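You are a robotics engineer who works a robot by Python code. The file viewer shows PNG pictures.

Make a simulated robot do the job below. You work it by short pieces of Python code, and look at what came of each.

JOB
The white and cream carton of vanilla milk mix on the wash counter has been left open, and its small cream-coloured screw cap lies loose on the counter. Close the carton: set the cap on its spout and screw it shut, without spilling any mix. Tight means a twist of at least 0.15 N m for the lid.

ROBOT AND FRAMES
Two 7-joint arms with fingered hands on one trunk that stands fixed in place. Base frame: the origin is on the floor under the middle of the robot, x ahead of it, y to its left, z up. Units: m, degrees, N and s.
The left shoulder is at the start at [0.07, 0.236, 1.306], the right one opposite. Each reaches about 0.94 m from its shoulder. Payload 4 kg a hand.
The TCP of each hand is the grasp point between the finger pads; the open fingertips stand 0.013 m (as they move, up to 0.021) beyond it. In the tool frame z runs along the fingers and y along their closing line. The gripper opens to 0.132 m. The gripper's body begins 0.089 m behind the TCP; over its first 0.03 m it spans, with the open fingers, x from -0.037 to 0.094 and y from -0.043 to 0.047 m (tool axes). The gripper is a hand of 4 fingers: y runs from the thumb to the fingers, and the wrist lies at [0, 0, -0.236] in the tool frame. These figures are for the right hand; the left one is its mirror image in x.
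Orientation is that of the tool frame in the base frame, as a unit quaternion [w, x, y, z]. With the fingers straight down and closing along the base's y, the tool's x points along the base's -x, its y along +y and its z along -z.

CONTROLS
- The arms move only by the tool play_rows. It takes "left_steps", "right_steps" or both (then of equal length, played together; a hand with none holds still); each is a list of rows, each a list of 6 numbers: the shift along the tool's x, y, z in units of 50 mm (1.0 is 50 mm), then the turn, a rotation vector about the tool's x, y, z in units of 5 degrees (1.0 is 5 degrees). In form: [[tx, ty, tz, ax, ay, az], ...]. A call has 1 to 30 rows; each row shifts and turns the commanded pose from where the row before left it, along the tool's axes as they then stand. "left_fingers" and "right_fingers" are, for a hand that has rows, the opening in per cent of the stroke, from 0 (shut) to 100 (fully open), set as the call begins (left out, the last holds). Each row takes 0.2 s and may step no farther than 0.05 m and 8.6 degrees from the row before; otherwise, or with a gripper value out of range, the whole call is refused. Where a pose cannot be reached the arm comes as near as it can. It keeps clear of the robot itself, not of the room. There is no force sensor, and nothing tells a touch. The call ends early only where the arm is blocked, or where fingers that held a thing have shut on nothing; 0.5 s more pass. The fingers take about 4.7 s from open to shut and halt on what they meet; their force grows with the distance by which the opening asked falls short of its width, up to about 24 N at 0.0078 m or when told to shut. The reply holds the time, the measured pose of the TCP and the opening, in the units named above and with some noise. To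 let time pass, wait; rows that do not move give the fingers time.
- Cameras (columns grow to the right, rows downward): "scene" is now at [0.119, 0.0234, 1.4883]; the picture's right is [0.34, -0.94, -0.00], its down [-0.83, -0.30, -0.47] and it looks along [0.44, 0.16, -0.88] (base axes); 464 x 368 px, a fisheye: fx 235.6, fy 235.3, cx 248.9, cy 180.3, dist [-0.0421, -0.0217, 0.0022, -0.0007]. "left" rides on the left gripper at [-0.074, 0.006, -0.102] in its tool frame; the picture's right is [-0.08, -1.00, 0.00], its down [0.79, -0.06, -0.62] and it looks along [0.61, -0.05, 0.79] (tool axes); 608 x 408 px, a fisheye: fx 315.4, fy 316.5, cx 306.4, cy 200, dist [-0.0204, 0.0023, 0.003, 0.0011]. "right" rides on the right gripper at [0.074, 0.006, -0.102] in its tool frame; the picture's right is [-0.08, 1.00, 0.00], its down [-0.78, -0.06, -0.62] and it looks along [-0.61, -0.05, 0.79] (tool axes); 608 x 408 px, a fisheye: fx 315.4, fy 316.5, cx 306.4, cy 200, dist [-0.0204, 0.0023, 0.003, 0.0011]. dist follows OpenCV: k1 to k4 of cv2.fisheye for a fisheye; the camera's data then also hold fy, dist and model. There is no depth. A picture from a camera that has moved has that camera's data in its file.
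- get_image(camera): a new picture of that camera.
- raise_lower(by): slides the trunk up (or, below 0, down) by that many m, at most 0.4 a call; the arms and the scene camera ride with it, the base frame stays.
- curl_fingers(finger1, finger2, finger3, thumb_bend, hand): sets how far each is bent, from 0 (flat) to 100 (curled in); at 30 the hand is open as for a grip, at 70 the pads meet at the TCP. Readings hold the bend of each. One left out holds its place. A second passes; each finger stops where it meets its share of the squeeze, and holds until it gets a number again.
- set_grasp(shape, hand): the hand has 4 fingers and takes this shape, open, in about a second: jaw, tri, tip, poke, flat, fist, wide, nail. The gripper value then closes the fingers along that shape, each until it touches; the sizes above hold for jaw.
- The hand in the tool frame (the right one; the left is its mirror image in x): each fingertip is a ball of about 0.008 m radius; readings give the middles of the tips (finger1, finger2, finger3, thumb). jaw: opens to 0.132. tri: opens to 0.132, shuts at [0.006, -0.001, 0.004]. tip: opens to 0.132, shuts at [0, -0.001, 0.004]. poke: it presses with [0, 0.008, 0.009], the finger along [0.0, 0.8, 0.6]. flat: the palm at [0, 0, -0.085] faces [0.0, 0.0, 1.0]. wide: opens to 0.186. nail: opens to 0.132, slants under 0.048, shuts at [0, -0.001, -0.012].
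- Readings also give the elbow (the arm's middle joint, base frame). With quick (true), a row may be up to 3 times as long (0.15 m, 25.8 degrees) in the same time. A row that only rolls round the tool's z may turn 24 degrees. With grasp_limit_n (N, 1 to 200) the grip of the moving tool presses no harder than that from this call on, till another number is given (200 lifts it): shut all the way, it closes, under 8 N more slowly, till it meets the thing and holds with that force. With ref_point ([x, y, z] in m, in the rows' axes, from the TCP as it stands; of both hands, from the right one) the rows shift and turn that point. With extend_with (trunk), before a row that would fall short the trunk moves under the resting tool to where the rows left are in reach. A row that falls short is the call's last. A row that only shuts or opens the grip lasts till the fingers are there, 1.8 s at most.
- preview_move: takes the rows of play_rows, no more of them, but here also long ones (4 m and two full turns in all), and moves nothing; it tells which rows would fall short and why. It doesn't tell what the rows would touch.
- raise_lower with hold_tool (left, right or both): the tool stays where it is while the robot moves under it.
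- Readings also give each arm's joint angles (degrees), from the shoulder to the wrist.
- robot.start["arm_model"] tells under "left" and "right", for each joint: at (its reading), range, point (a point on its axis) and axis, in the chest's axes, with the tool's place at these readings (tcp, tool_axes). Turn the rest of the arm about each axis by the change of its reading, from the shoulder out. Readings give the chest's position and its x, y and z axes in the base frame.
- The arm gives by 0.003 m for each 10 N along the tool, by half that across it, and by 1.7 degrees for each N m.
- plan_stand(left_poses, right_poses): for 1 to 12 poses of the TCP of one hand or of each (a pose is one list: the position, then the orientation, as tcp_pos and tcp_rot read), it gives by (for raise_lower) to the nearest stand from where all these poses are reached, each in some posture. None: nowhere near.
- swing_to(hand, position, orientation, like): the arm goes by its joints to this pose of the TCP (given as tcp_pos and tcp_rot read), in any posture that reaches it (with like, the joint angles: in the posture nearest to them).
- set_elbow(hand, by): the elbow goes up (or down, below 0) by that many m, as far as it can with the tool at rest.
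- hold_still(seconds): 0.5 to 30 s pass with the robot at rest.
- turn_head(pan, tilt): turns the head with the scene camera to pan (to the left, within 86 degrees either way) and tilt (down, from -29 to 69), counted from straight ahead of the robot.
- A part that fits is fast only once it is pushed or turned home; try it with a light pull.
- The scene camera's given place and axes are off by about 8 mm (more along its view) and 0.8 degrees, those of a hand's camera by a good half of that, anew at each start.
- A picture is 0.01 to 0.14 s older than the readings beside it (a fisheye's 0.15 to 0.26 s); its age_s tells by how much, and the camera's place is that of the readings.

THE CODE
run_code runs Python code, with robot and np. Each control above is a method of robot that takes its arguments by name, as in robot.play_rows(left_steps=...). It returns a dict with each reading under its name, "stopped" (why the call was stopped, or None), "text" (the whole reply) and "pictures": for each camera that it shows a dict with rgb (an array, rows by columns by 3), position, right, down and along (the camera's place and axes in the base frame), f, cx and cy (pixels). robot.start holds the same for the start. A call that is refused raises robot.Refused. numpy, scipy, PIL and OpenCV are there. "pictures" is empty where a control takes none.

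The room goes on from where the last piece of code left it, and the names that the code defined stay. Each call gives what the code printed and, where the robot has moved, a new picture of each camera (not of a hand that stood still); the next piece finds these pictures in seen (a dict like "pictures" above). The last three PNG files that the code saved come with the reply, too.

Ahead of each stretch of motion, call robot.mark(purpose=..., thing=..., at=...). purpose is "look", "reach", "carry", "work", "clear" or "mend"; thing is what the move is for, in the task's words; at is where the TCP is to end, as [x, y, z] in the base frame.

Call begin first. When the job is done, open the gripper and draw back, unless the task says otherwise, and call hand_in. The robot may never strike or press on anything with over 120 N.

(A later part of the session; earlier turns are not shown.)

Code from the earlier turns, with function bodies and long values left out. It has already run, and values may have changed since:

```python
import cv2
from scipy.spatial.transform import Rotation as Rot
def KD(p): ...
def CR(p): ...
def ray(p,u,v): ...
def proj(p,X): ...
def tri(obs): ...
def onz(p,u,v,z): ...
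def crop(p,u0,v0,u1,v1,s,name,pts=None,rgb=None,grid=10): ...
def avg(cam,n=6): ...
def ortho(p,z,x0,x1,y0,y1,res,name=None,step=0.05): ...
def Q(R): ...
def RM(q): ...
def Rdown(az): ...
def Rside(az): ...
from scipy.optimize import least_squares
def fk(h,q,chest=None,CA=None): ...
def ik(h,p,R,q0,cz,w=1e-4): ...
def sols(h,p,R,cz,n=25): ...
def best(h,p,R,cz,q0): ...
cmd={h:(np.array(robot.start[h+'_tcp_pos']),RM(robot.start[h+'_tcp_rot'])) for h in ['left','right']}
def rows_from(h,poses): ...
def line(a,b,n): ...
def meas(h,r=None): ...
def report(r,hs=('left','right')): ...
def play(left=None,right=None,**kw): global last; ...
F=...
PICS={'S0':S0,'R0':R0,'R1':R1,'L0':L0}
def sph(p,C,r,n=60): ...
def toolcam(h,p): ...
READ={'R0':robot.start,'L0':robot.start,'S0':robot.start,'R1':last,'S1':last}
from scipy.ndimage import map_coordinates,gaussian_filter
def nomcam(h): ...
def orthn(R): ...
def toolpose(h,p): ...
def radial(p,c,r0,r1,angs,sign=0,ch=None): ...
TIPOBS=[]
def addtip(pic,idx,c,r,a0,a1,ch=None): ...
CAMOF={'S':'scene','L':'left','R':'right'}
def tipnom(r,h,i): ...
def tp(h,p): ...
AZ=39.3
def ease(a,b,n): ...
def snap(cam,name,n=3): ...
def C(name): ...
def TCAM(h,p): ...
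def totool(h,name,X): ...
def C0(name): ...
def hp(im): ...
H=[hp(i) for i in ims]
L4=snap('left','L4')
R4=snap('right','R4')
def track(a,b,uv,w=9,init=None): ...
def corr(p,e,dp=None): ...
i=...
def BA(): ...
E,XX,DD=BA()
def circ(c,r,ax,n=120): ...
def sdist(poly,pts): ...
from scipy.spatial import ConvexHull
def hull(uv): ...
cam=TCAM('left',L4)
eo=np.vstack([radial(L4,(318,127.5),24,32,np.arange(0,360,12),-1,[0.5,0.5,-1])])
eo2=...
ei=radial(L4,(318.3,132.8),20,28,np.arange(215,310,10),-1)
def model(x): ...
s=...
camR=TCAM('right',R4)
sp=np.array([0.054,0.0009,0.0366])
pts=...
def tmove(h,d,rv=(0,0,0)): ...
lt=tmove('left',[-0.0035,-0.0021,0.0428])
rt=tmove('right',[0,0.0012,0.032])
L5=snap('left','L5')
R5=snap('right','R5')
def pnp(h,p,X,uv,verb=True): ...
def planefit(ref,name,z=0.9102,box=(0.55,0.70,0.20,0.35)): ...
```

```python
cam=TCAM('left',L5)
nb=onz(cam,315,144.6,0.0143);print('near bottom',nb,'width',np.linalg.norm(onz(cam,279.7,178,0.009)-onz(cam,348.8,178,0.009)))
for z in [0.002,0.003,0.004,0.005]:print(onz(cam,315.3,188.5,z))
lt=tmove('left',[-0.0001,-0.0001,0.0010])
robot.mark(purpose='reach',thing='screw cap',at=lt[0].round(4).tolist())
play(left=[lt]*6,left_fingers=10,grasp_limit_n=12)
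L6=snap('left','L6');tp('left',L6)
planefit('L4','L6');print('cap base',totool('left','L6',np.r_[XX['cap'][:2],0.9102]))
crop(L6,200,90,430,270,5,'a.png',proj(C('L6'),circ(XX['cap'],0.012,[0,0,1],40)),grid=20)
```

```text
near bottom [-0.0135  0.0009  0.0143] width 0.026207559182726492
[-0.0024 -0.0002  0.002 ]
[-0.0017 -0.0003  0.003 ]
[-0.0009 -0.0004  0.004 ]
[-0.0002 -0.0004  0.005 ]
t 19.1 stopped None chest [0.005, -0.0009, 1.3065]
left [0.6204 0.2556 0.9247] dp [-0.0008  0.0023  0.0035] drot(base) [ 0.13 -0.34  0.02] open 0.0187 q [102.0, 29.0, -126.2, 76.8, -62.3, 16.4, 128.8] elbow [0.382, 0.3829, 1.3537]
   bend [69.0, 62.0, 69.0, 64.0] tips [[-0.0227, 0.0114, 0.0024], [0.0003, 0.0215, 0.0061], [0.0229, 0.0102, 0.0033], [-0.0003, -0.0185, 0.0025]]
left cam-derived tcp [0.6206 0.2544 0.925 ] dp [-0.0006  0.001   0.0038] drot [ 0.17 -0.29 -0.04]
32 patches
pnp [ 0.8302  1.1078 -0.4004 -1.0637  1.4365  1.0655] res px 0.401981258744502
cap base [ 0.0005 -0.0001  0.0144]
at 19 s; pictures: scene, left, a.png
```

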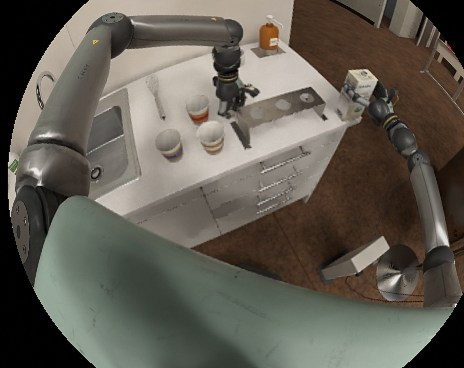

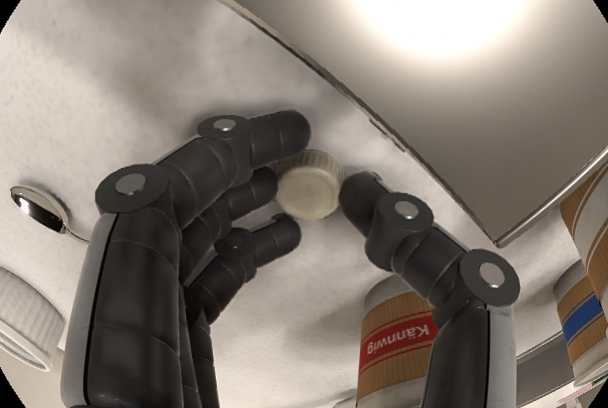

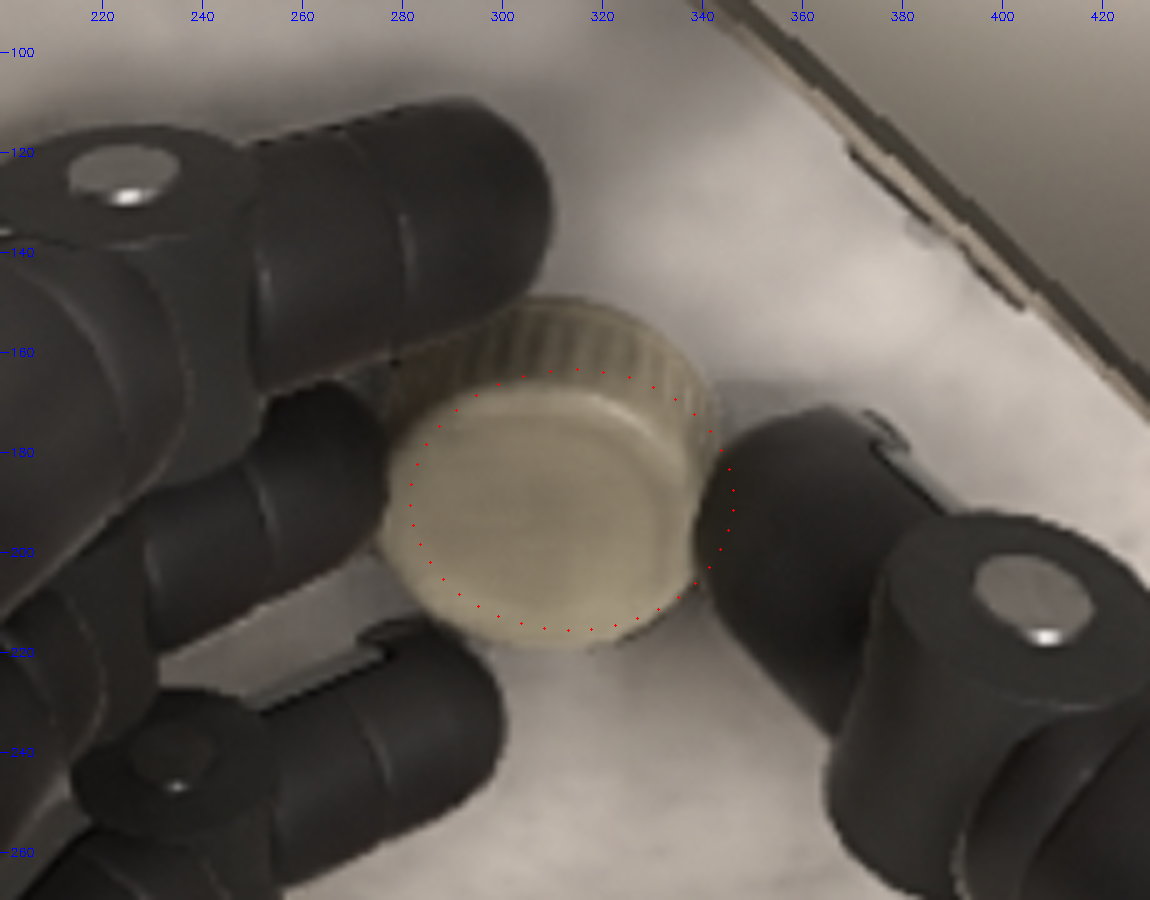

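```python
lt=(cmd['left'][0]+[0,0,0.03],cmd['left'][1])
robot.mark(purpose='carry',thing='screw cap (right hand grips the carton)',at=[0.60,0.03,1.135])
play(left=ease(cmd['left'],lt,6)+[lt],right=[cmd['right']]*7,right_fingers=50)
L7=snap('left','L7');tp('left',L7);R7=snap('right','R7');tp('right',R7)
crop(L7,200,90,430,270,5,'a.png',grid=20)
crop(R7,140,20,480,150,4,'b.png',grid=20)
```

```text
t 21.5 stopped None chest [0.0051, -0.0012, 1.3062]
left [0.6225 0.2544 0.9534] dp [0.0013 0.0011 0.0022] drot(base) [ 0.15 -0.18  0.02] open 0.0186 q [104.6, 29.5, -125.1, 77.8, -65.1, 17.7, 128.5] elbow [0.3777, 0.385, 1.3674]
   bend [67.0, 63.0, 67.0, 64.0] tips [[-0.0231, 0.0125, 0.0035], [-0.0009, 0.0208, 0.0059], [0.0228, 0.0122, 0.0042], [-0.0006, -0.0197, 0.0041]]
right [ 0.7832 -0.1321  1.0597] dp [-0.0002  0.0003 -0.0003] drot(base) [ 0.23  0.08 -0.05] open 0.081 q [35.1, 33.7, -36.9, 79.4, -13.7, 9.4, 134.5] elbow [0.2615, -0.4102, 1.0735]
   bend [45.0, 45.0, 45.0, 45.0] tips [[0.0224, 0.0494, 0.0053], [-0.0007, 0.0494, 0.0051], [-0.023, 0.0491, 0.0052], [-0.0008, -0.0508, 0.0045]]
left cam-derived tcp [0.6215 0.2563 0.9542] dp [0.0003 0.0029 0.003 ] drot [ 0.2  -0.1   0.09]
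right cam-derived tcp [ 0.7826 -0.1314  1.0589] dp [-0.0008  0.001  -0.0011] drot [ 0.15  0.1  -0.1 ]
at 21 s; pictures: scene, right, left, a.png, b.png
```

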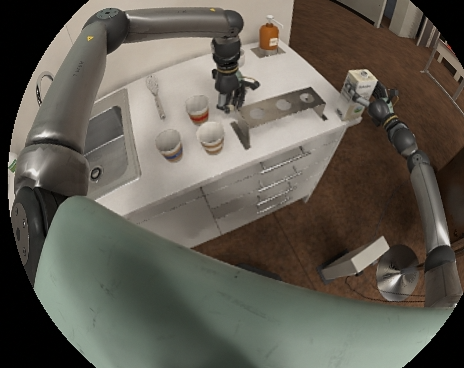

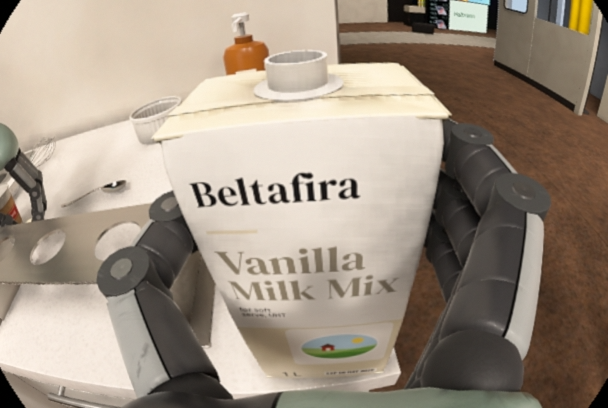

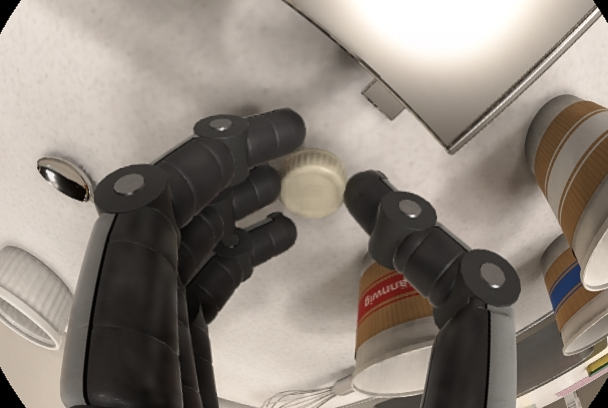

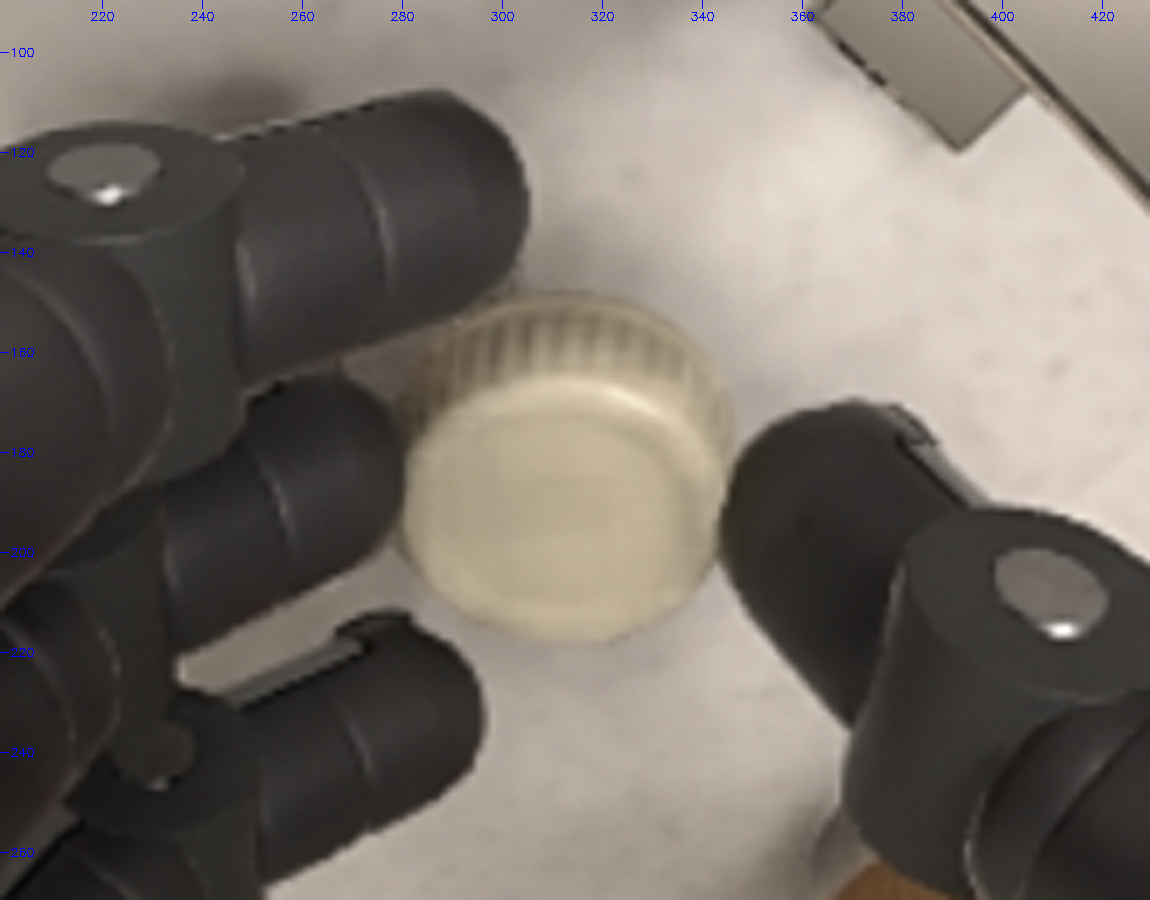

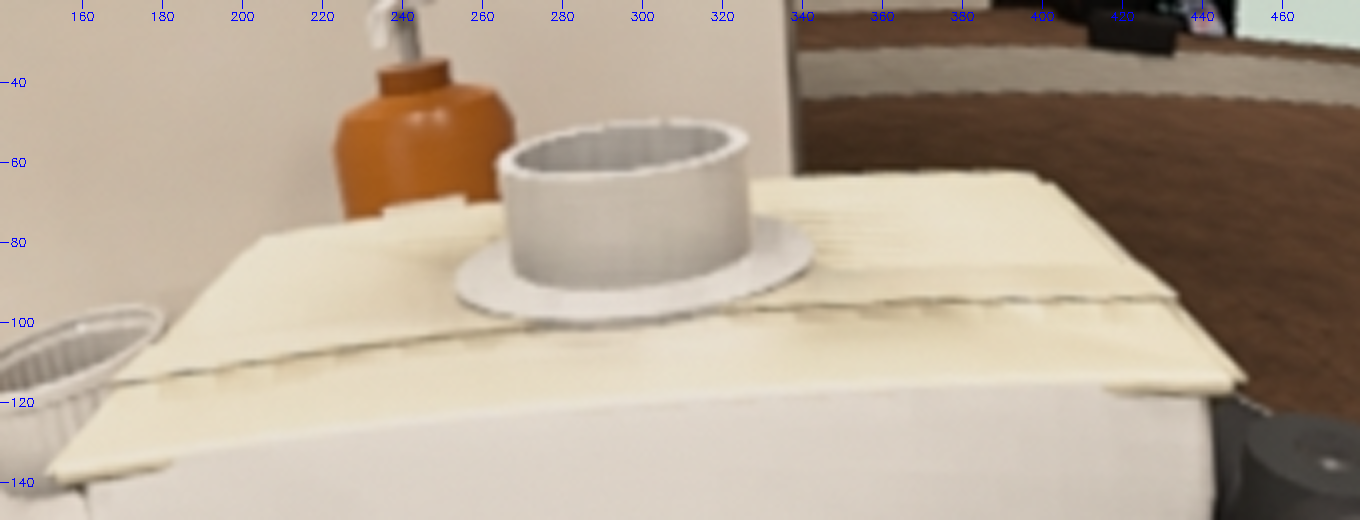

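```python
HOME=cmd['right']
robot.mark(purpose='carry',thing='carton (right hand) and screw cap (left hand), to where both hands reach',at=[0.597,0.025,1.072])
lt=(np.array([0.618,0.245,1.05]),Rdown(-10));rt=(HOME[0]+[0,0,0.014],HOME[1])
play(left=ease(cmd['left'],lt,6),right=ease(cmd['right'],rt,6))
R8=snap('right','R8');tp('right',R8);L8=snap('left','L8')
cpts=[(295,57),(200,195),(280,188),(350,185),(230,262),(340,262),(385,287),(338,345),(450,114)]
print(track(R7,R8,cpts,14)-cpts)
print(track(L7,L8,[(313,185)],25)-[(313,185)])
```

```text
t 23.0 stopped None chest [0.0054, -0.0014, 1.3062]
left [0.6178 0.2456 1.0528] dp [-0.0002  0.0006  0.0028] drot(base) [ 0.22 -0.26  0.02] open 0.0186 q [113.6, 30.1, -120.8, 80.3, -75.0, 22.6, 127.9] elbow [0.3645, 0.3849, 1.4196]
   bend [67.0, 63.0, 67.0, 64.0] tips [[-0.0231, 0.0125, 0.0035], [-0.0009, 0.0208, 0.0059], [0.0228, 0.0122, 0.0042], [-0.0006, -0.0197, 0.0041]]
right [ 0.7846 -0.1322  1.0731] dp [ 0.0012  0.0002 -0.0009] drot(base) [ 0.26  0.01 -0.23] open 0.0806 q [35.5, 34.2, -36.1, 81.1, -14.7, 7.9, 135.5] elbow [0.2621, -0.419, 1.0798]
   bend [46.0, 45.0, 45.0, 45.0] tips [[0.0229, 0.0483, 0.0047], [0.0003, 0.0488, 0.0054], [-0.023, 0.0491, 0.0052], [-0.0007, -0.0524, 0.004]]
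right cam-derived tcp [ 0.785  -0.1304  1.0739] dp [ 0.0016  0.002  -0.0001] drot [ 0.15  0.09 -0.07]
[[-2.5261  1.1194]
 [-0.6364  0.6184]
 [-0.8044  0.5872]
 [-0.92    0.5765]
 [-0.603   0.4763]
 [-0.7023  0.4368]
 [-0.6098  0.5616]
 [-0.4542  0.3584]
 [-0.931   0.5331]]
[[-0.4527 -1.4202]]
at 23 s; pictures: scene, right, left
```

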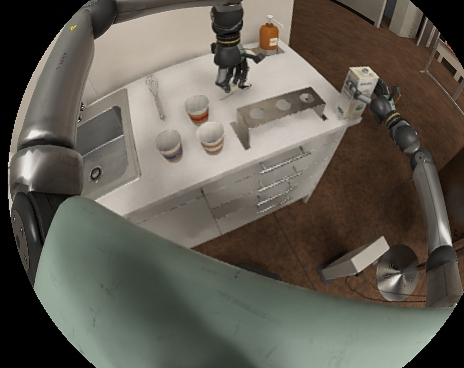

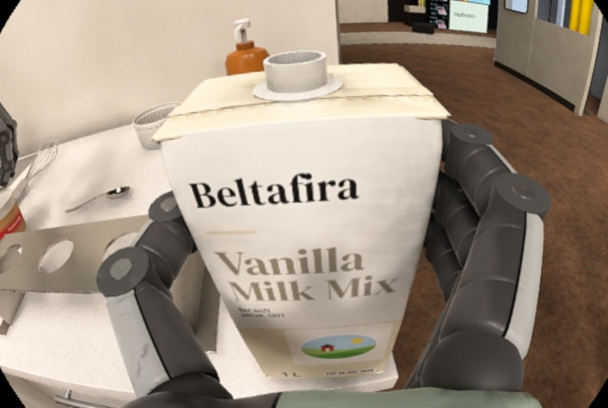

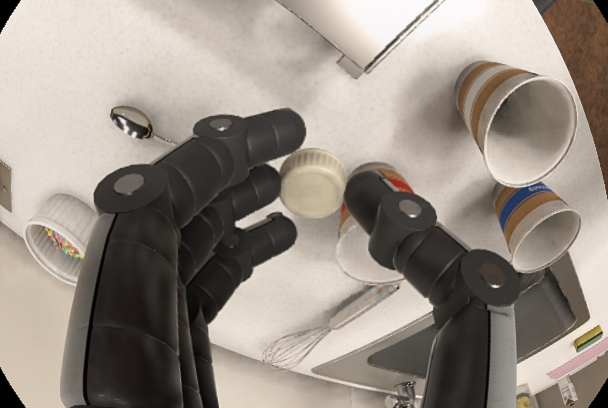

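```python
def ss(u):u=np.clip(u,0,1);return 3*u*u-2*u**3
def carton_path(u,z0=1.074,z1=1.072):
    s0=HOME[0][0]-HOME[0][1];w0=HOME[0][0]+HOME[0][1];s1=0.565
    s=s0+(s1-s0)*u;w=0.615+(w0-0.615)*(1-np.clip(u/0.3,0,1))**2-0.012*np.sin(np.pi*u)
    return np.array([(s+w)/2,(w-s)/2,z0+(z1-z0)*u]),Rside(AZ+(45-AZ)*u)
n=16;us=np.arange(1,n+1)/n;us=0.2*us+0.8*ss(us)
rp=[carton_path(u) for u in us]
sp=rp[-1][0]+rp[-1][1]@np.array([0.054,-0.0012,0.005]);print(sp)
p0=cmd['left'][0];p1=sp+np.array([0,-0.0015,0.038])
lp=[(np.r_[(p0+(p1-p0)*u)[:2],p0[2]+(p1[2]-p0[2])*(1-(1-u)**3)+0.012*np.sin(np.pi*u)],Rdown(-10+8*u)) for u in us]
print(robot.preview_move(left_steps=rows_from('left',lp),right_steps=rows_from('right',rp))['text'])
robot.mark(purpose='carry',thing='carton (right hand) and screw cap (left hand), to where both hands reach',at=rp[-1][0].round(4).tolist())
play(left=lp+[lp[-1]],right=rp+[rp[-1]])
R9=snap('right','R9');tp('right',R9);L9=snap('left','L9');tp('left',L9)
crop(L9,200,70,430,250,5,'a.png',grid=20)
crop(R9,140,0,480,150,4,'b.png',grid=20)
```

```text
[0.5927 0.0294 1.126 ]
every row is in reach
left fingertips at the last pose, as now bent (base frame): [[0.605, 0.005, 1.162], [0.612, 0.028, 1.16], [0.606, 0.051, 1.162], [0.572, 0.03, 1.162]]
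right fingertips at the last pose, as now bent (base frame): [[0.628, -0.005, 1.095], [0.628, -0.005, 1.072], [0.628, -0.006, 1.049], [0.556, 0.065, 1.072]]
t 26.7 stopped None chest [0.005, -0.0019, 1.3057]
left [0.5916 0.0279 1.1659] dp [-0.0011  0.      0.0019] drot(base) [-0.24  0.09  0.06] open 0.0186 q [126.3, 2.8, -121.1, 73.0, -73.5, 42.7, 154.6] elbow [0.3611, 0.2268, 1.4996]
   bend [67.0, 63.0, 67.0, 64.0] tips [[-0.0231, 0.0125, 0.0035], [-0.0009, 0.0208, 0.0059], [0.0228, 0.0122, 0.0042], [-0.0006, -0.0197, 0.0041]]
right [0.5887 0.0256 1.0722] dp [-0.0013  0.0006  0.0002] drot(base) [0.16 0.24 0.  ] open 0.0804 q [16.1, 32.2, -42.0, 115.9, -4.0, -13.7, 125.7] elbow [0.1777, -0.4005, 1.0184]
   bend [46.0, 46.0, 45.0, 45.0] tips [[0.0229, 0.0483, 0.0047], [0.0003, 0.0488, 0.0054], [-0.023, 0.0491, 0.0052], [-0.0007, -0.0524, 0.004]]
right cam-derived tcp [0.5883 0.0265 1.0722] dp [-0.0017  0.0015  0.0002] drot [0.08 0.22 0.  ]
left cam-derived tcp [0.5922 0.0284 1.1667] dp [-0.0005  0.0005  0.0027] drot [-0.19  0.01 -0.01]
at 27 s; pictures: scene, right, left, a.png, b.png
```

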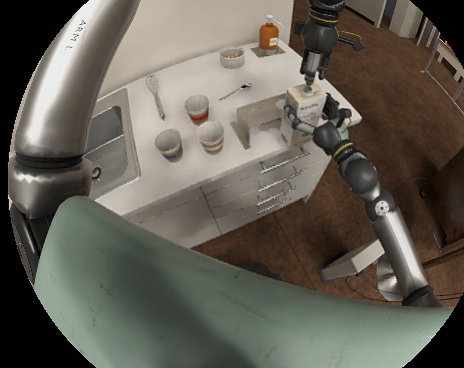

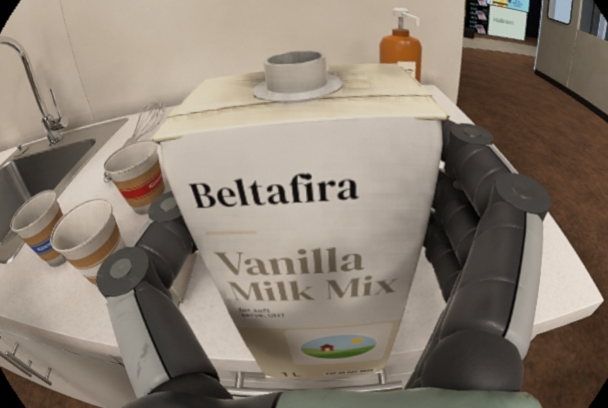

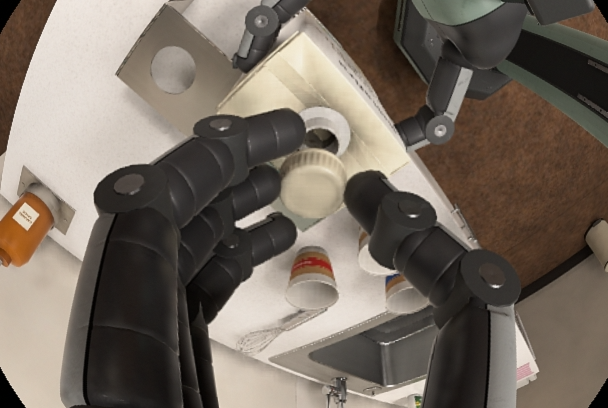

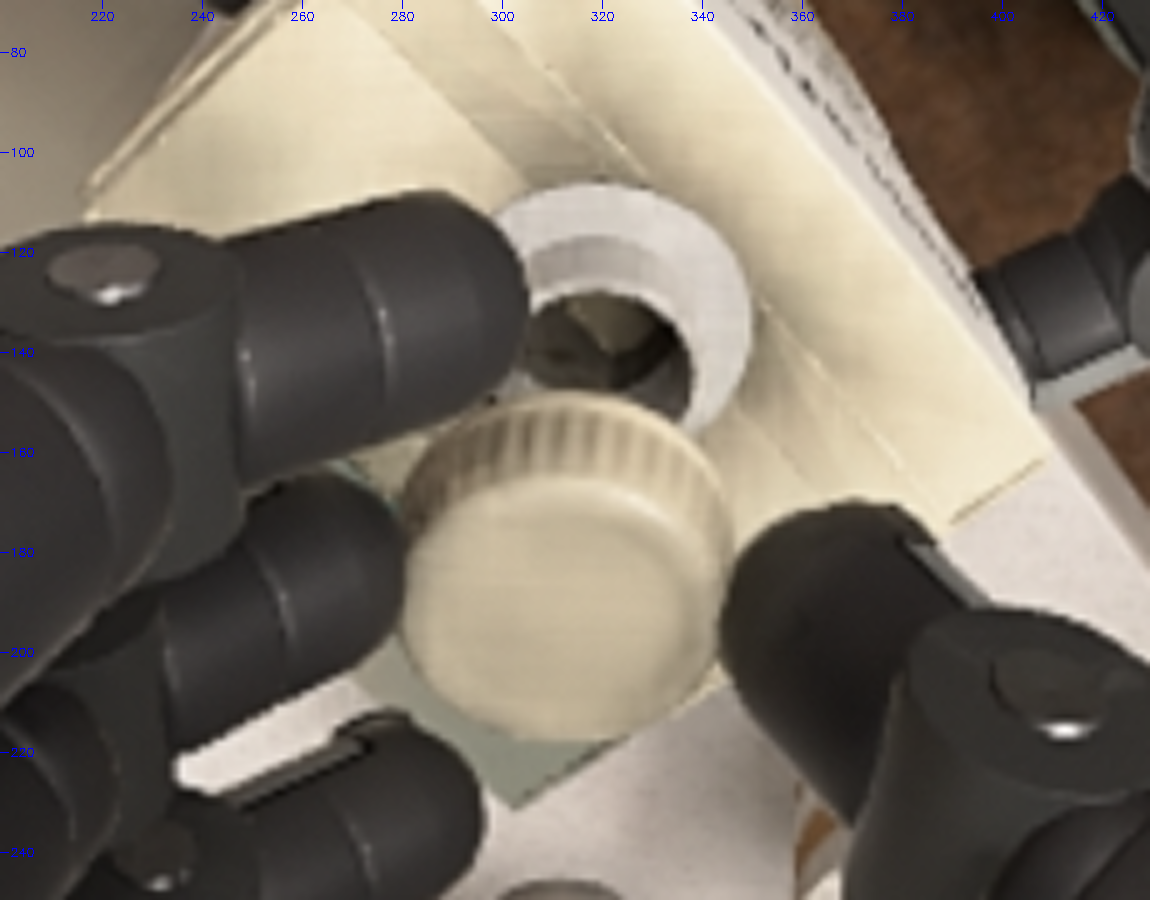

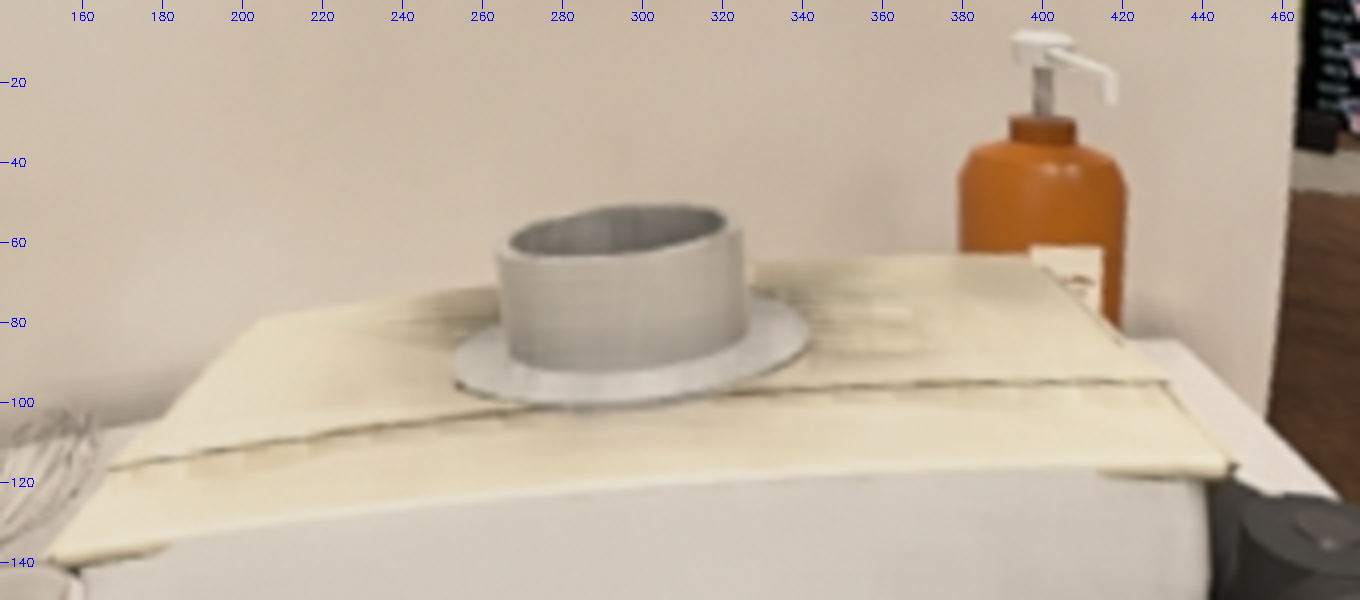

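```python
print((track(R8,R9,cpts,14)-cpts).round(2).tolist())
camL=TCAM('left',L9);camR=TCAM('right',R9)
# spout in right tool frame
ein=radial(R9,(294.3,57),22,31,[170,175,180,-5,0,-10],1);print(ein)
o,d=ray(camR,294.5,57.3);SPR=o+d*(0.005-o[2])/d[2];print('spout in right tool',SPR)
a=ray(camR,266.8,60.5)[1];b=ray(camR,321.7,54.5)[1];L=np.linalg.norm(SPR-o);print('ID',np.linalg.norm(a-b)*L)
a=ray(camR,263,61.5)[1];b=ray(camR,326,54.5)[1];print('OD',np.linalg.norm(a-b)*L)
a=ray(camR,252,91)[1];b=ray(camR,342.5,83)[1];print('flange',np.linalg.norm(a-b)*np.linalg.norm(SPR-[0.01,0,0]-o))
tR,RR=toolpose('right',R9);tL,RL=toolpose('left',L9)
print('by kinematics, spout in left tool',RL.T@(tR+RR@SPR-tL))
ef=radial(L9,(319.5,134),25,34,np.arange(-125,25,10),-1,[-0.5,-0.5,1])
ei=radial(L9,(319.3,145),14,22,np.arange(-135,25,10),1)
s=least_squares(lambda x:np.r_[sdist(proj(camL,circ(x+[0,0,0.0102],0.0156,[0,0,1])),ef),sdist(proj(camL,circ(x,0.0094,[0,0,1])),ei)],[0,0,0.04],x_scale=0.001);print('by picture',s.x,np.abs(s.fun).mean())
for z in [0.039,0.041,0.043]:
    s2=least_squares(lambda x:np.r_[sdist(proj(camL,circ([*x,z+0.0102],0.0156,[0,0,1])),ef),sdist(proj(camL,circ([*x,z],0.0094,[0,0,1])),ei)],[0,0],x_scale=0.001);print(z,s2.x,np.abs(s2.fun).mean())
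def capmodel(c,ax=(0,0,1),n=60):
    ax=np.array(ax,float);ax/=np.linalg.norm(ax);c=np.array(c)
    return np.vstack([circ(c,0.0131,ax,n),circ(c-0.0098*ax,0.0122,ax,n)])
crop(L9,265,95,365,230,9,'a.png',np.vstack([proj(camL,capmodel([0.0006,0.0002,0.0143])),proj(camL,circ(s.x,0.0094,[0,0,1],40)),proj(camL,circ(s.x+[0,0,.0102],0.0156,[0,0,1],40))]))
crop(L5,265,130,365,230,9,'b.png',proj(camL,capmodel([-0.0004,-0.0003,0.0143])))
```

```text
[[4.83, -0.61], [-0.25, 0.16], [-0.27, 0.14], [-0.22, 0.22], [-0.21, -0.0], [-0.26, -0.03], [24.48, -29.58], [-0.29, -0.06], [19.65, 5.8]]
[[267.9072  61.6538]
 [267.0043  59.3881]
 [270.4     57.    ]
 [321.0976  54.6555]
 [319.7     57.    ]
 [318.8217  52.6762]]
spout in right tool [ 0.0532 -0.0014  0.005 ]
ID 0.019136834488907375
OD 0.0219615885025071
flange 0.032506132975259554
by kinematics, spout in left tool [ 0.0026 -0.0012  0.0413]
by picture [-0.0021 -0.0019  0.034 ] 0.3649627392399541
0.039 [ 0.     -0.0026] 0.5813833157393824
0.041 [ 0.0009 -0.0029] 0.6975714085983572
0.043 [ 0.0017 -0.0032] 0.8082792319150445
at 27 s; pictures: a.png, b.png
```

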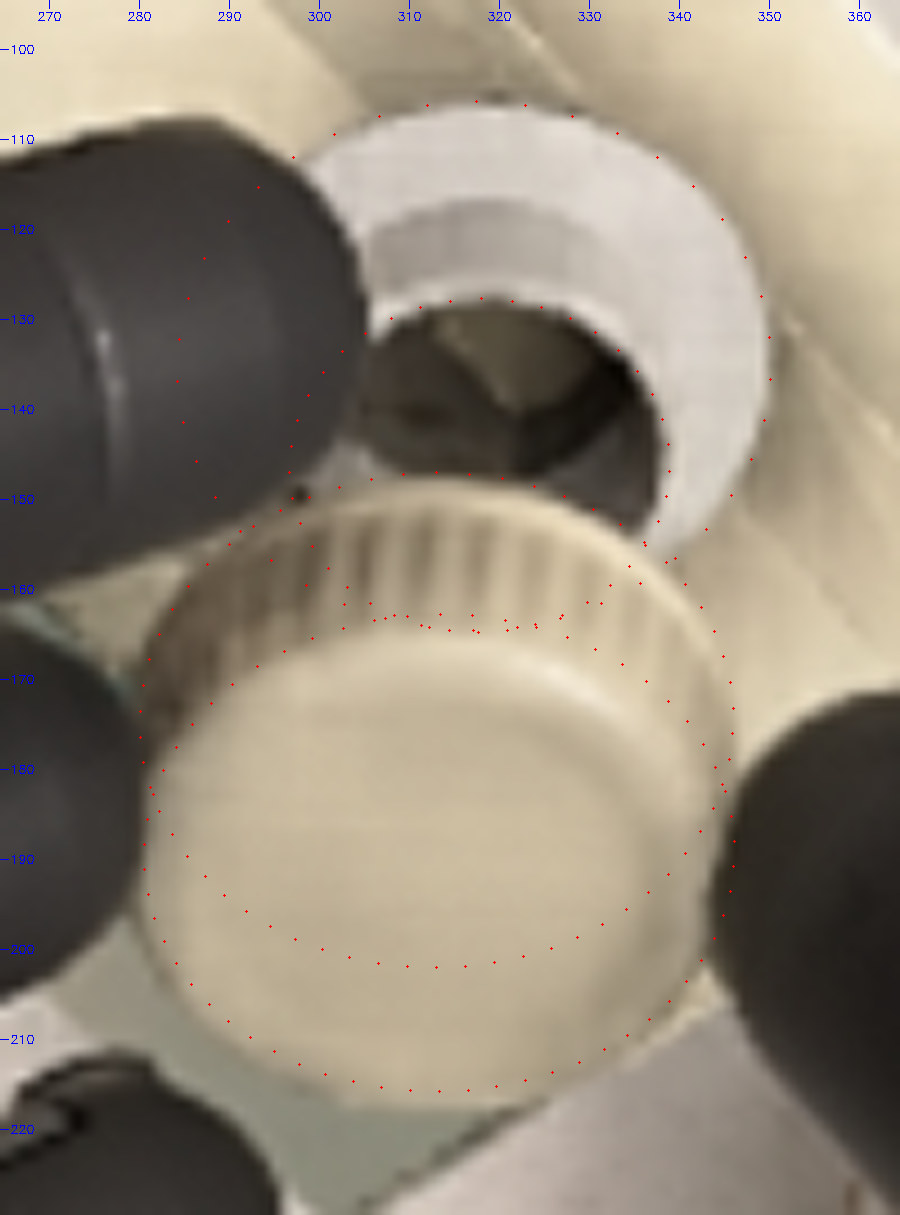

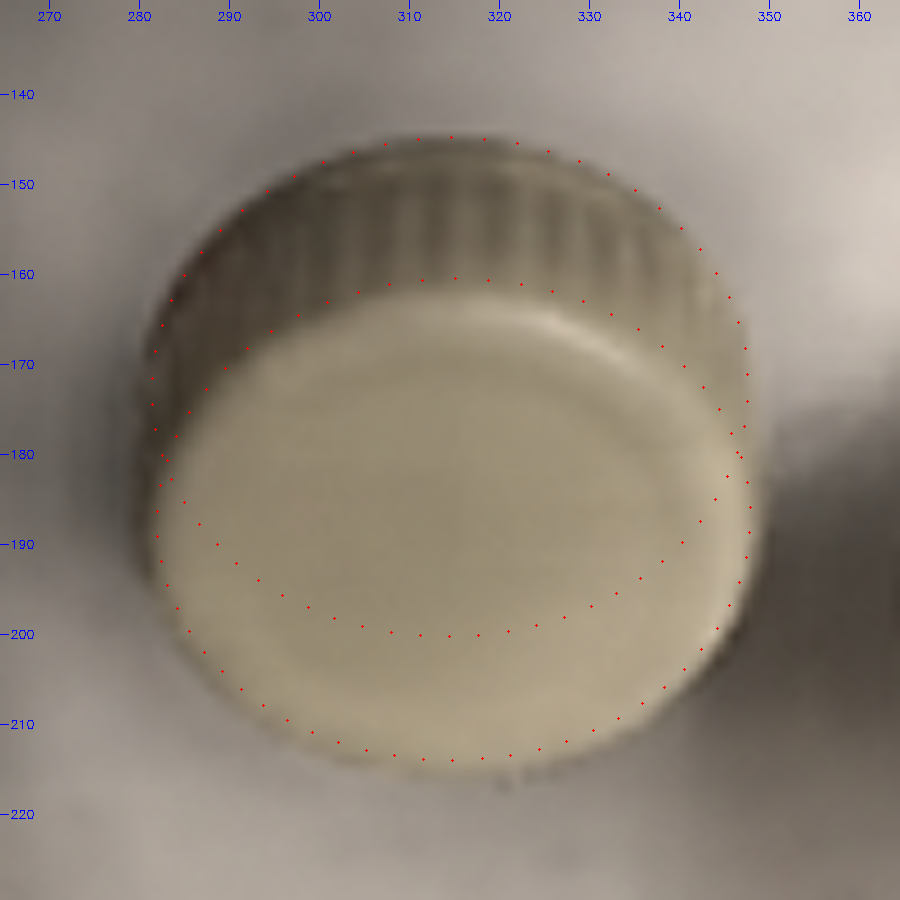

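```python
lt=tmove('left',[0.0003,-0.0028,0.0222])
robot.mark(purpose='carry',thing='screw cap onto the spout',at=(lt[0]-[0,0,0.009]).round(4).tolist())
play(left=ease(cmd['left'],lt,4)+[lt])
R10=snap('right','R10');tp('right',R10);L10=snap('left','L10');tp('left',L10)
crop(L10,265,110,365,230,9,'a.png')
crop(R10,210,0,380,110,8,'b.png')
```

```text
t 28.0 stopped None chest [0.005, -0.002, 1.3057]
left [0.5902 0.0287 1.1431] dp [0.0003 0.0004 0.0013] drot(base) [-0.24  0.09  0.06] open 0.0186 q [124.0, 4.1, -120.0, 75.6, -72.3, 39.3, 156.7] elbow [0.3674, 0.2321, 1.4841]
   bend [67.0, 63.0, 67.0, 64.0] tips [[-0.0231, 0.0125, 0.0035], [-0.0009, 0.0208, 0.0059], [0.0228, 0.0122, 0.0042], [-0.0006, -0.0197, 0.0041]]
right cam-derived tcp [0.5885 0.0262 1.0723] dp [-0.0015  0.0012  0.0003] drot [0.08 0.21 0.01]
left cam-derived tcp [0.5904 0.0298 1.1445] dp [0.0005 0.0015 0.0027] drot [-0.14 -0.06  0.09]
at 28 s; pictures: scene, left, a.png, b.png
```

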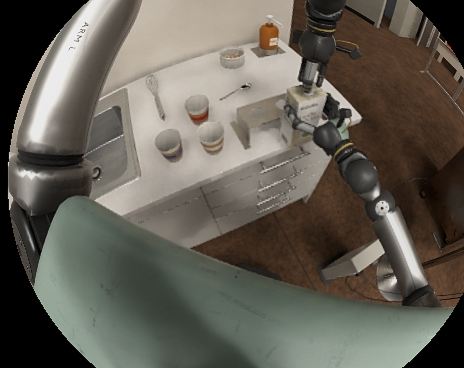

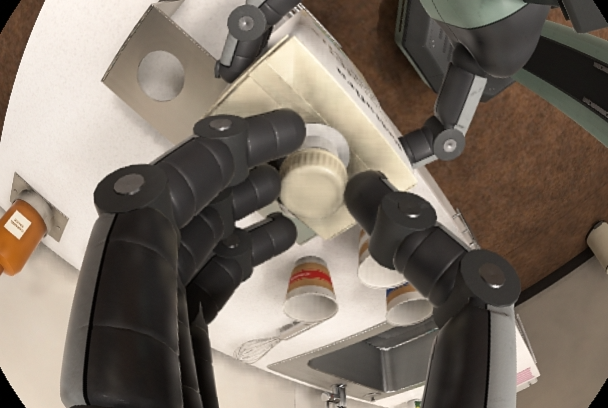

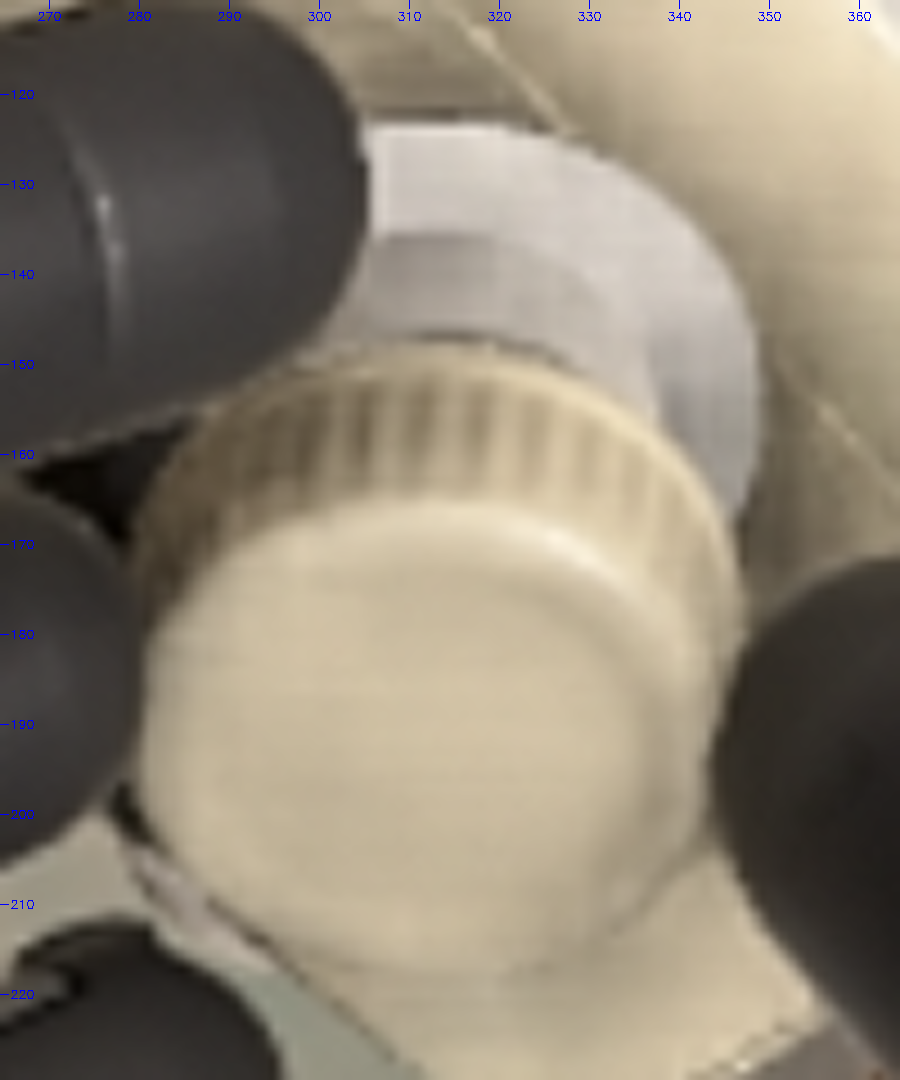

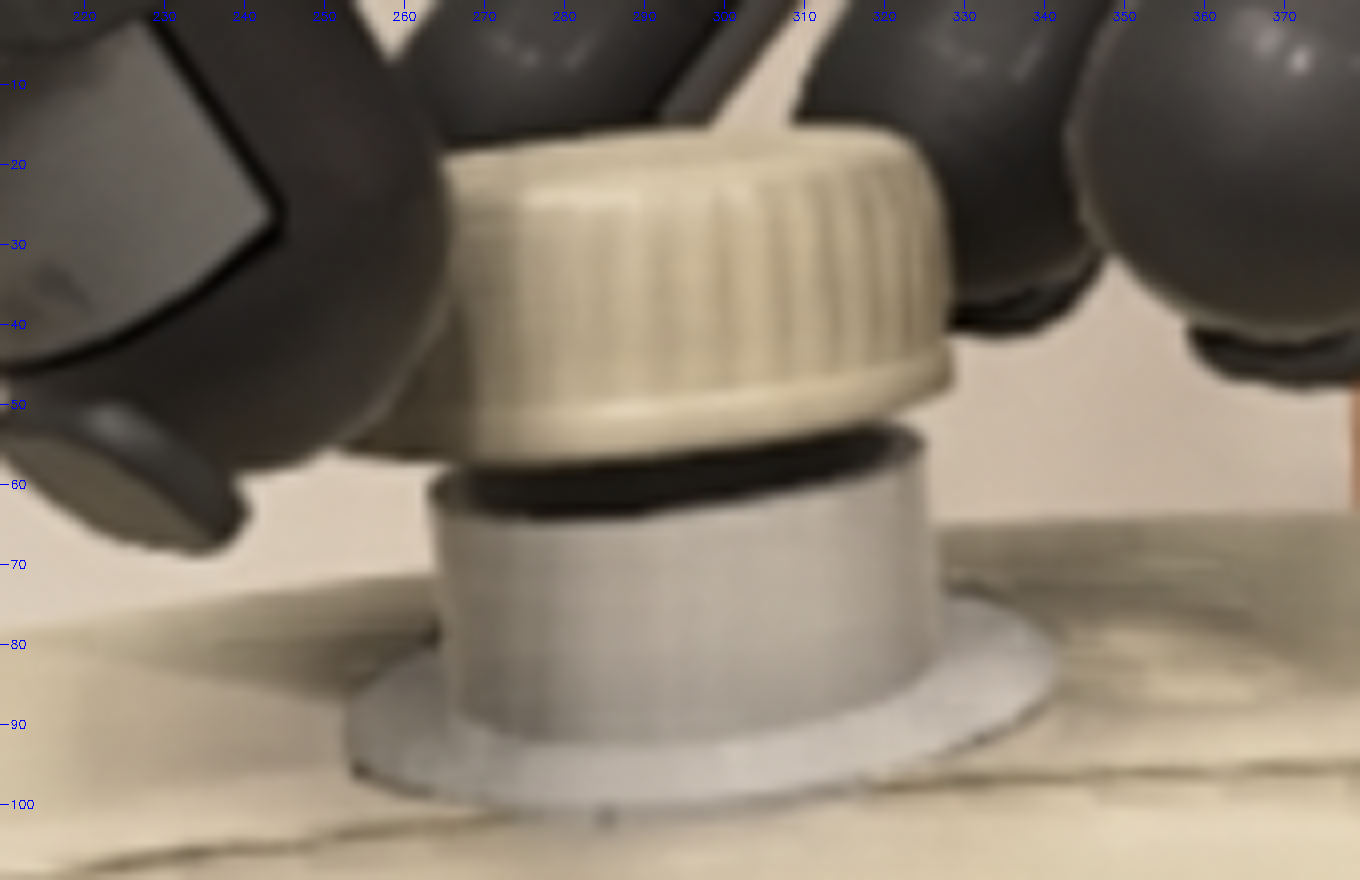

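```python
def edge(p,pts,dirv,w=3,sign=0,ch=None):
    g=p['rgb'].astype(float);g=g.mean(2) if ch is None else g@np.array(ch);out=[];t=np.arange(-w,w,0.1);dv=np.array(dirv,float)
    for u,v in pts:
        val=map_coordinates(g,[v+t*dv[1],u+t*dv[0]],order=3);d=np.gradient(gaussian_filter(val,4));i=np.argmax(np.abs(d) if sign==0 else sign*d);out.append(np.array([u,v])+t[i]*dv)
    return np.array(out)
yel=[0.5,0.5,-1]
cb=edge(R10,[(254,56),(258,56.5),(262,57),(270,57.5),(278,57.5),(286,57),(294,56.3),(302,55.3),(310,54),(316,52.5),(325,50)],(0,1),2.2)
cs=edge(R10,[(328.5,46),(328,38),(328,34),(327.7,30)],(1,0),2)
ct=edge(R10,[(268,18.5),(276,17.5),(284,16.7),(292,16),(311,15),(316,15.2)],(0,1),2.5)
sr=edge(R10,[(270,63.5),(278,64),(286,64),(294,63.3),(302,62.5),(310,61),(318,59)],(0,1),2.5,1)
ssd=np.vstack([edge(R10,[(263.3,63),(263.5,66),(325.5,56),(326,60)],(1,0),2)])
ef=radial(L10,(314,155),29,38,np.arange(-100,15,10),-1,[-0.5,-0.5,1]);en=radial(L10,(314,155),17,24,np.arange(-115,-50,10),-1)
tR,RR=toolpose('right',R10);tL,RL=toolpose('left',L10);RRL=RR.T@RL
CAPB=np.array([0.0007,0.0002,0.0143])
def mod(x):
    cb_=SPR+x[:3];ax=np.array([-1,x[3],x[4]]);ax/=np.linalg.norm(ax)
    spl=CAPB+RRL.T@(-x[:3])
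    return cb_,ax,spl
def f(x):
    c,ax,spl=mod(x);rc,rf,h=x[5:8]
    Hh=hull(proj(camR,np.vstack([circ(c,rc,ax),circ(c-0.008*ax,rc,ax),circ(c-h*ax,0.0115,ax)])))
    return np.r_[sdist(Hh,np.vstack([cb,cs,ct])),sdist(proj(camL,circ(spl+[0,0,.0104],rf,[0,0,1])),ef),sdist(proj(camL,circ(spl+[0,0,.0096],0.0109,[0,0,1])),en),(rc-0.0133)/0.0005,(rf-0.0161)/0.0005,x[4]/0.1]
s=least_squares(f,[0.002,-0.001,0,0,0,0.0133,0.016,0.0115],x_scale=[.001,.001,.001,.03,.03,.001,.001,.001]);print(s.x,np.abs(s.fun).mean())
c,ax,spl=mod(s.x);print('spout in left tool',spl,'minus cap',spl-CAPB,'cap axis in left tool',RRL.T@ax)
pts=np.vstack([circ(c,s.x[5],ax),circ(c-s.x[7]*ax,0.0115,ax),circ(SPR,0.0109,[1,0,0]),circ(SPR-[.0096,0,0],0.0109,[1,0,0]),circ(SPR-[.0104,0,0],0.0161,[1,0,0])])
crop(R10,230,0,360,110,9,'a.png',proj(camR,pts))
crop(L10,265,110,365,200,9,'b.png',proj(camL,np.vstack([circ(spl+[0,0,.0104],s.x[6],[0,0,1]),circ(spl+[0,0,.0096],0.0109,[0,0,1])])))
```

```text
[ 0.003  -0.0011  0.     -0.0063 -0.0297  0.0133  0.0167  0.0114] 0.4756296818158195
spout in left tool [-0.0001  0.001   0.0173] minus cap [-0.0008  0.0008  0.003 ] cap axis in left tool [-0.0138 -0.0297  0.9995]
at 28 s; pictures: a.png, b.png
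```

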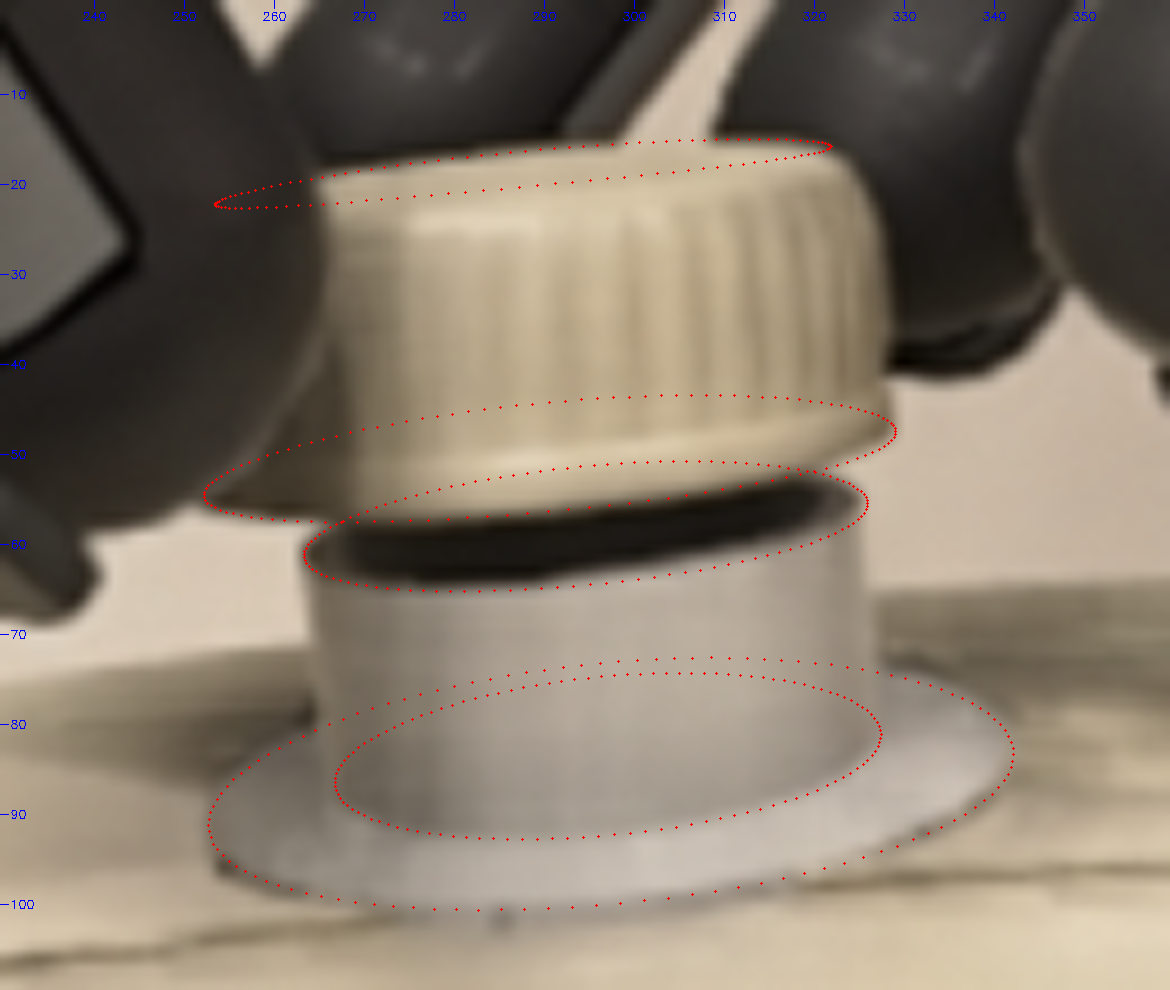

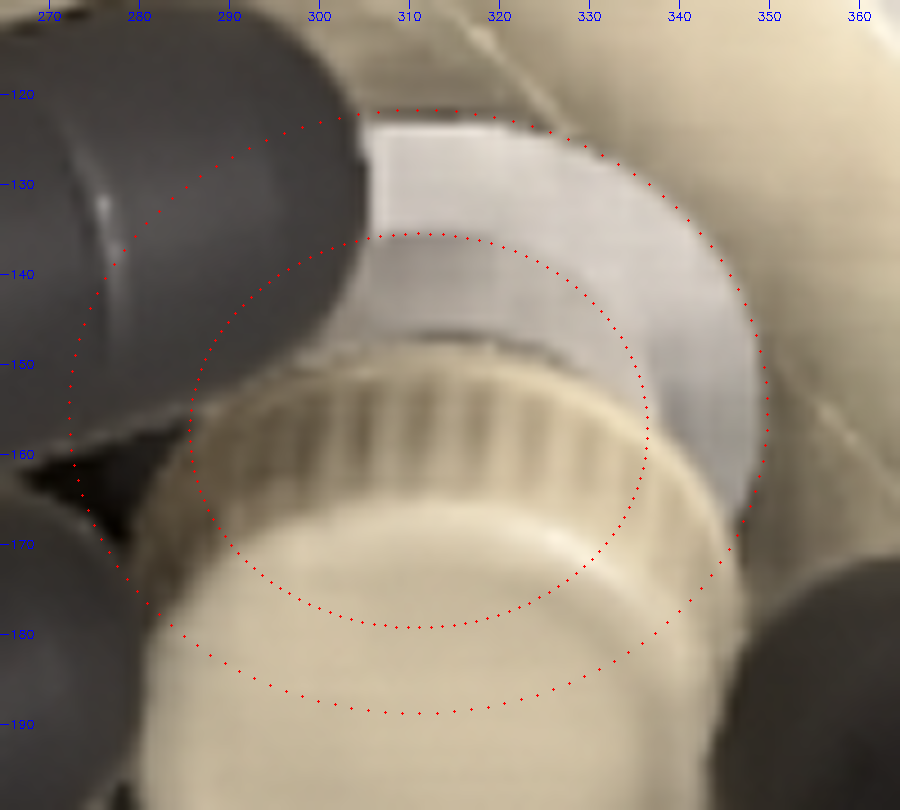

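```python
lp=[tmove('left',[-0.0008,0.0006,z]) for z in (0.001,0.003,0.005,0.007,0.009,0.009)]
play(left=lp)
R11=snap('right','R11');tp('right',R11);L11=snap('left','L11');tp('left',L11)
bg=[(48,120),(80,213),(130,165),(478,12),(540,30),(400,18),(597,305)];cp=[(200,195),(280,188),(350,185),(230,262),(340,262),(338,345)]
def rstate(a,b):
    print('bg',(track(a,b,bg,14)-bg).round(2).tolist());print('carton',(track(a,b,cp,14)-cp).round(2).tolist())
rstate(R10,R11)
crop(L11,265,110,365,230,9,'a.png')
crop(R11,210,0,380,120,8,'b.png',proj(camR,circ(SPR-[0.006,0,0],0.0133,[1,0,0],60)))
```

```text
t 29.6 stopped None chest [0.005, -0.0019, 1.3057]
left [0.5893 0.0282 1.1344] dp [-0.0012  0.0007  0.0016] drot(base) [-0.24  0.09  0.06] open 0.0188 q [123.1, 4.2, -120.0, 75.6, -71.8, 38.4, 157.0] elbow [0.3695, 0.2343, 1.4824]
   bend [67.0, 63.0, 67.0, 64.0] tips [[-0.0231, 0.0125, 0.0035], [-0.0009, 0.0208, 0.0059], [0.0228, 0.0122, 0.0042], [0.0004, -0.0201, 0.0038]]
right cam-derived tcp [0.5893 0.0259 1.0713] dp [-0.0007  0.0009 -0.0007] drot [-0.03  0.4  -0.05]
left cam-derived tcp [0.5916 0.029  1.1348] dp [0.0012 0.0015 0.002 ] drot [-0.21  0.02  0.07]
bg [[-0.1, -0.26], [-1.72, 0.62], [0.27, -0.4], [-0.04, -0.69], [0.01, -0.78], [10.81, 13.39], [0.46, -0.55]]
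carton [[-0.06, -1.32], [-0.15, -1.43], [-0.25, -1.49], [-0.28, -0.34], [0.04, -0.23], [0.14, 1.73]]
at 30 s; pictures: scene, right, left, a.png, b.png
```

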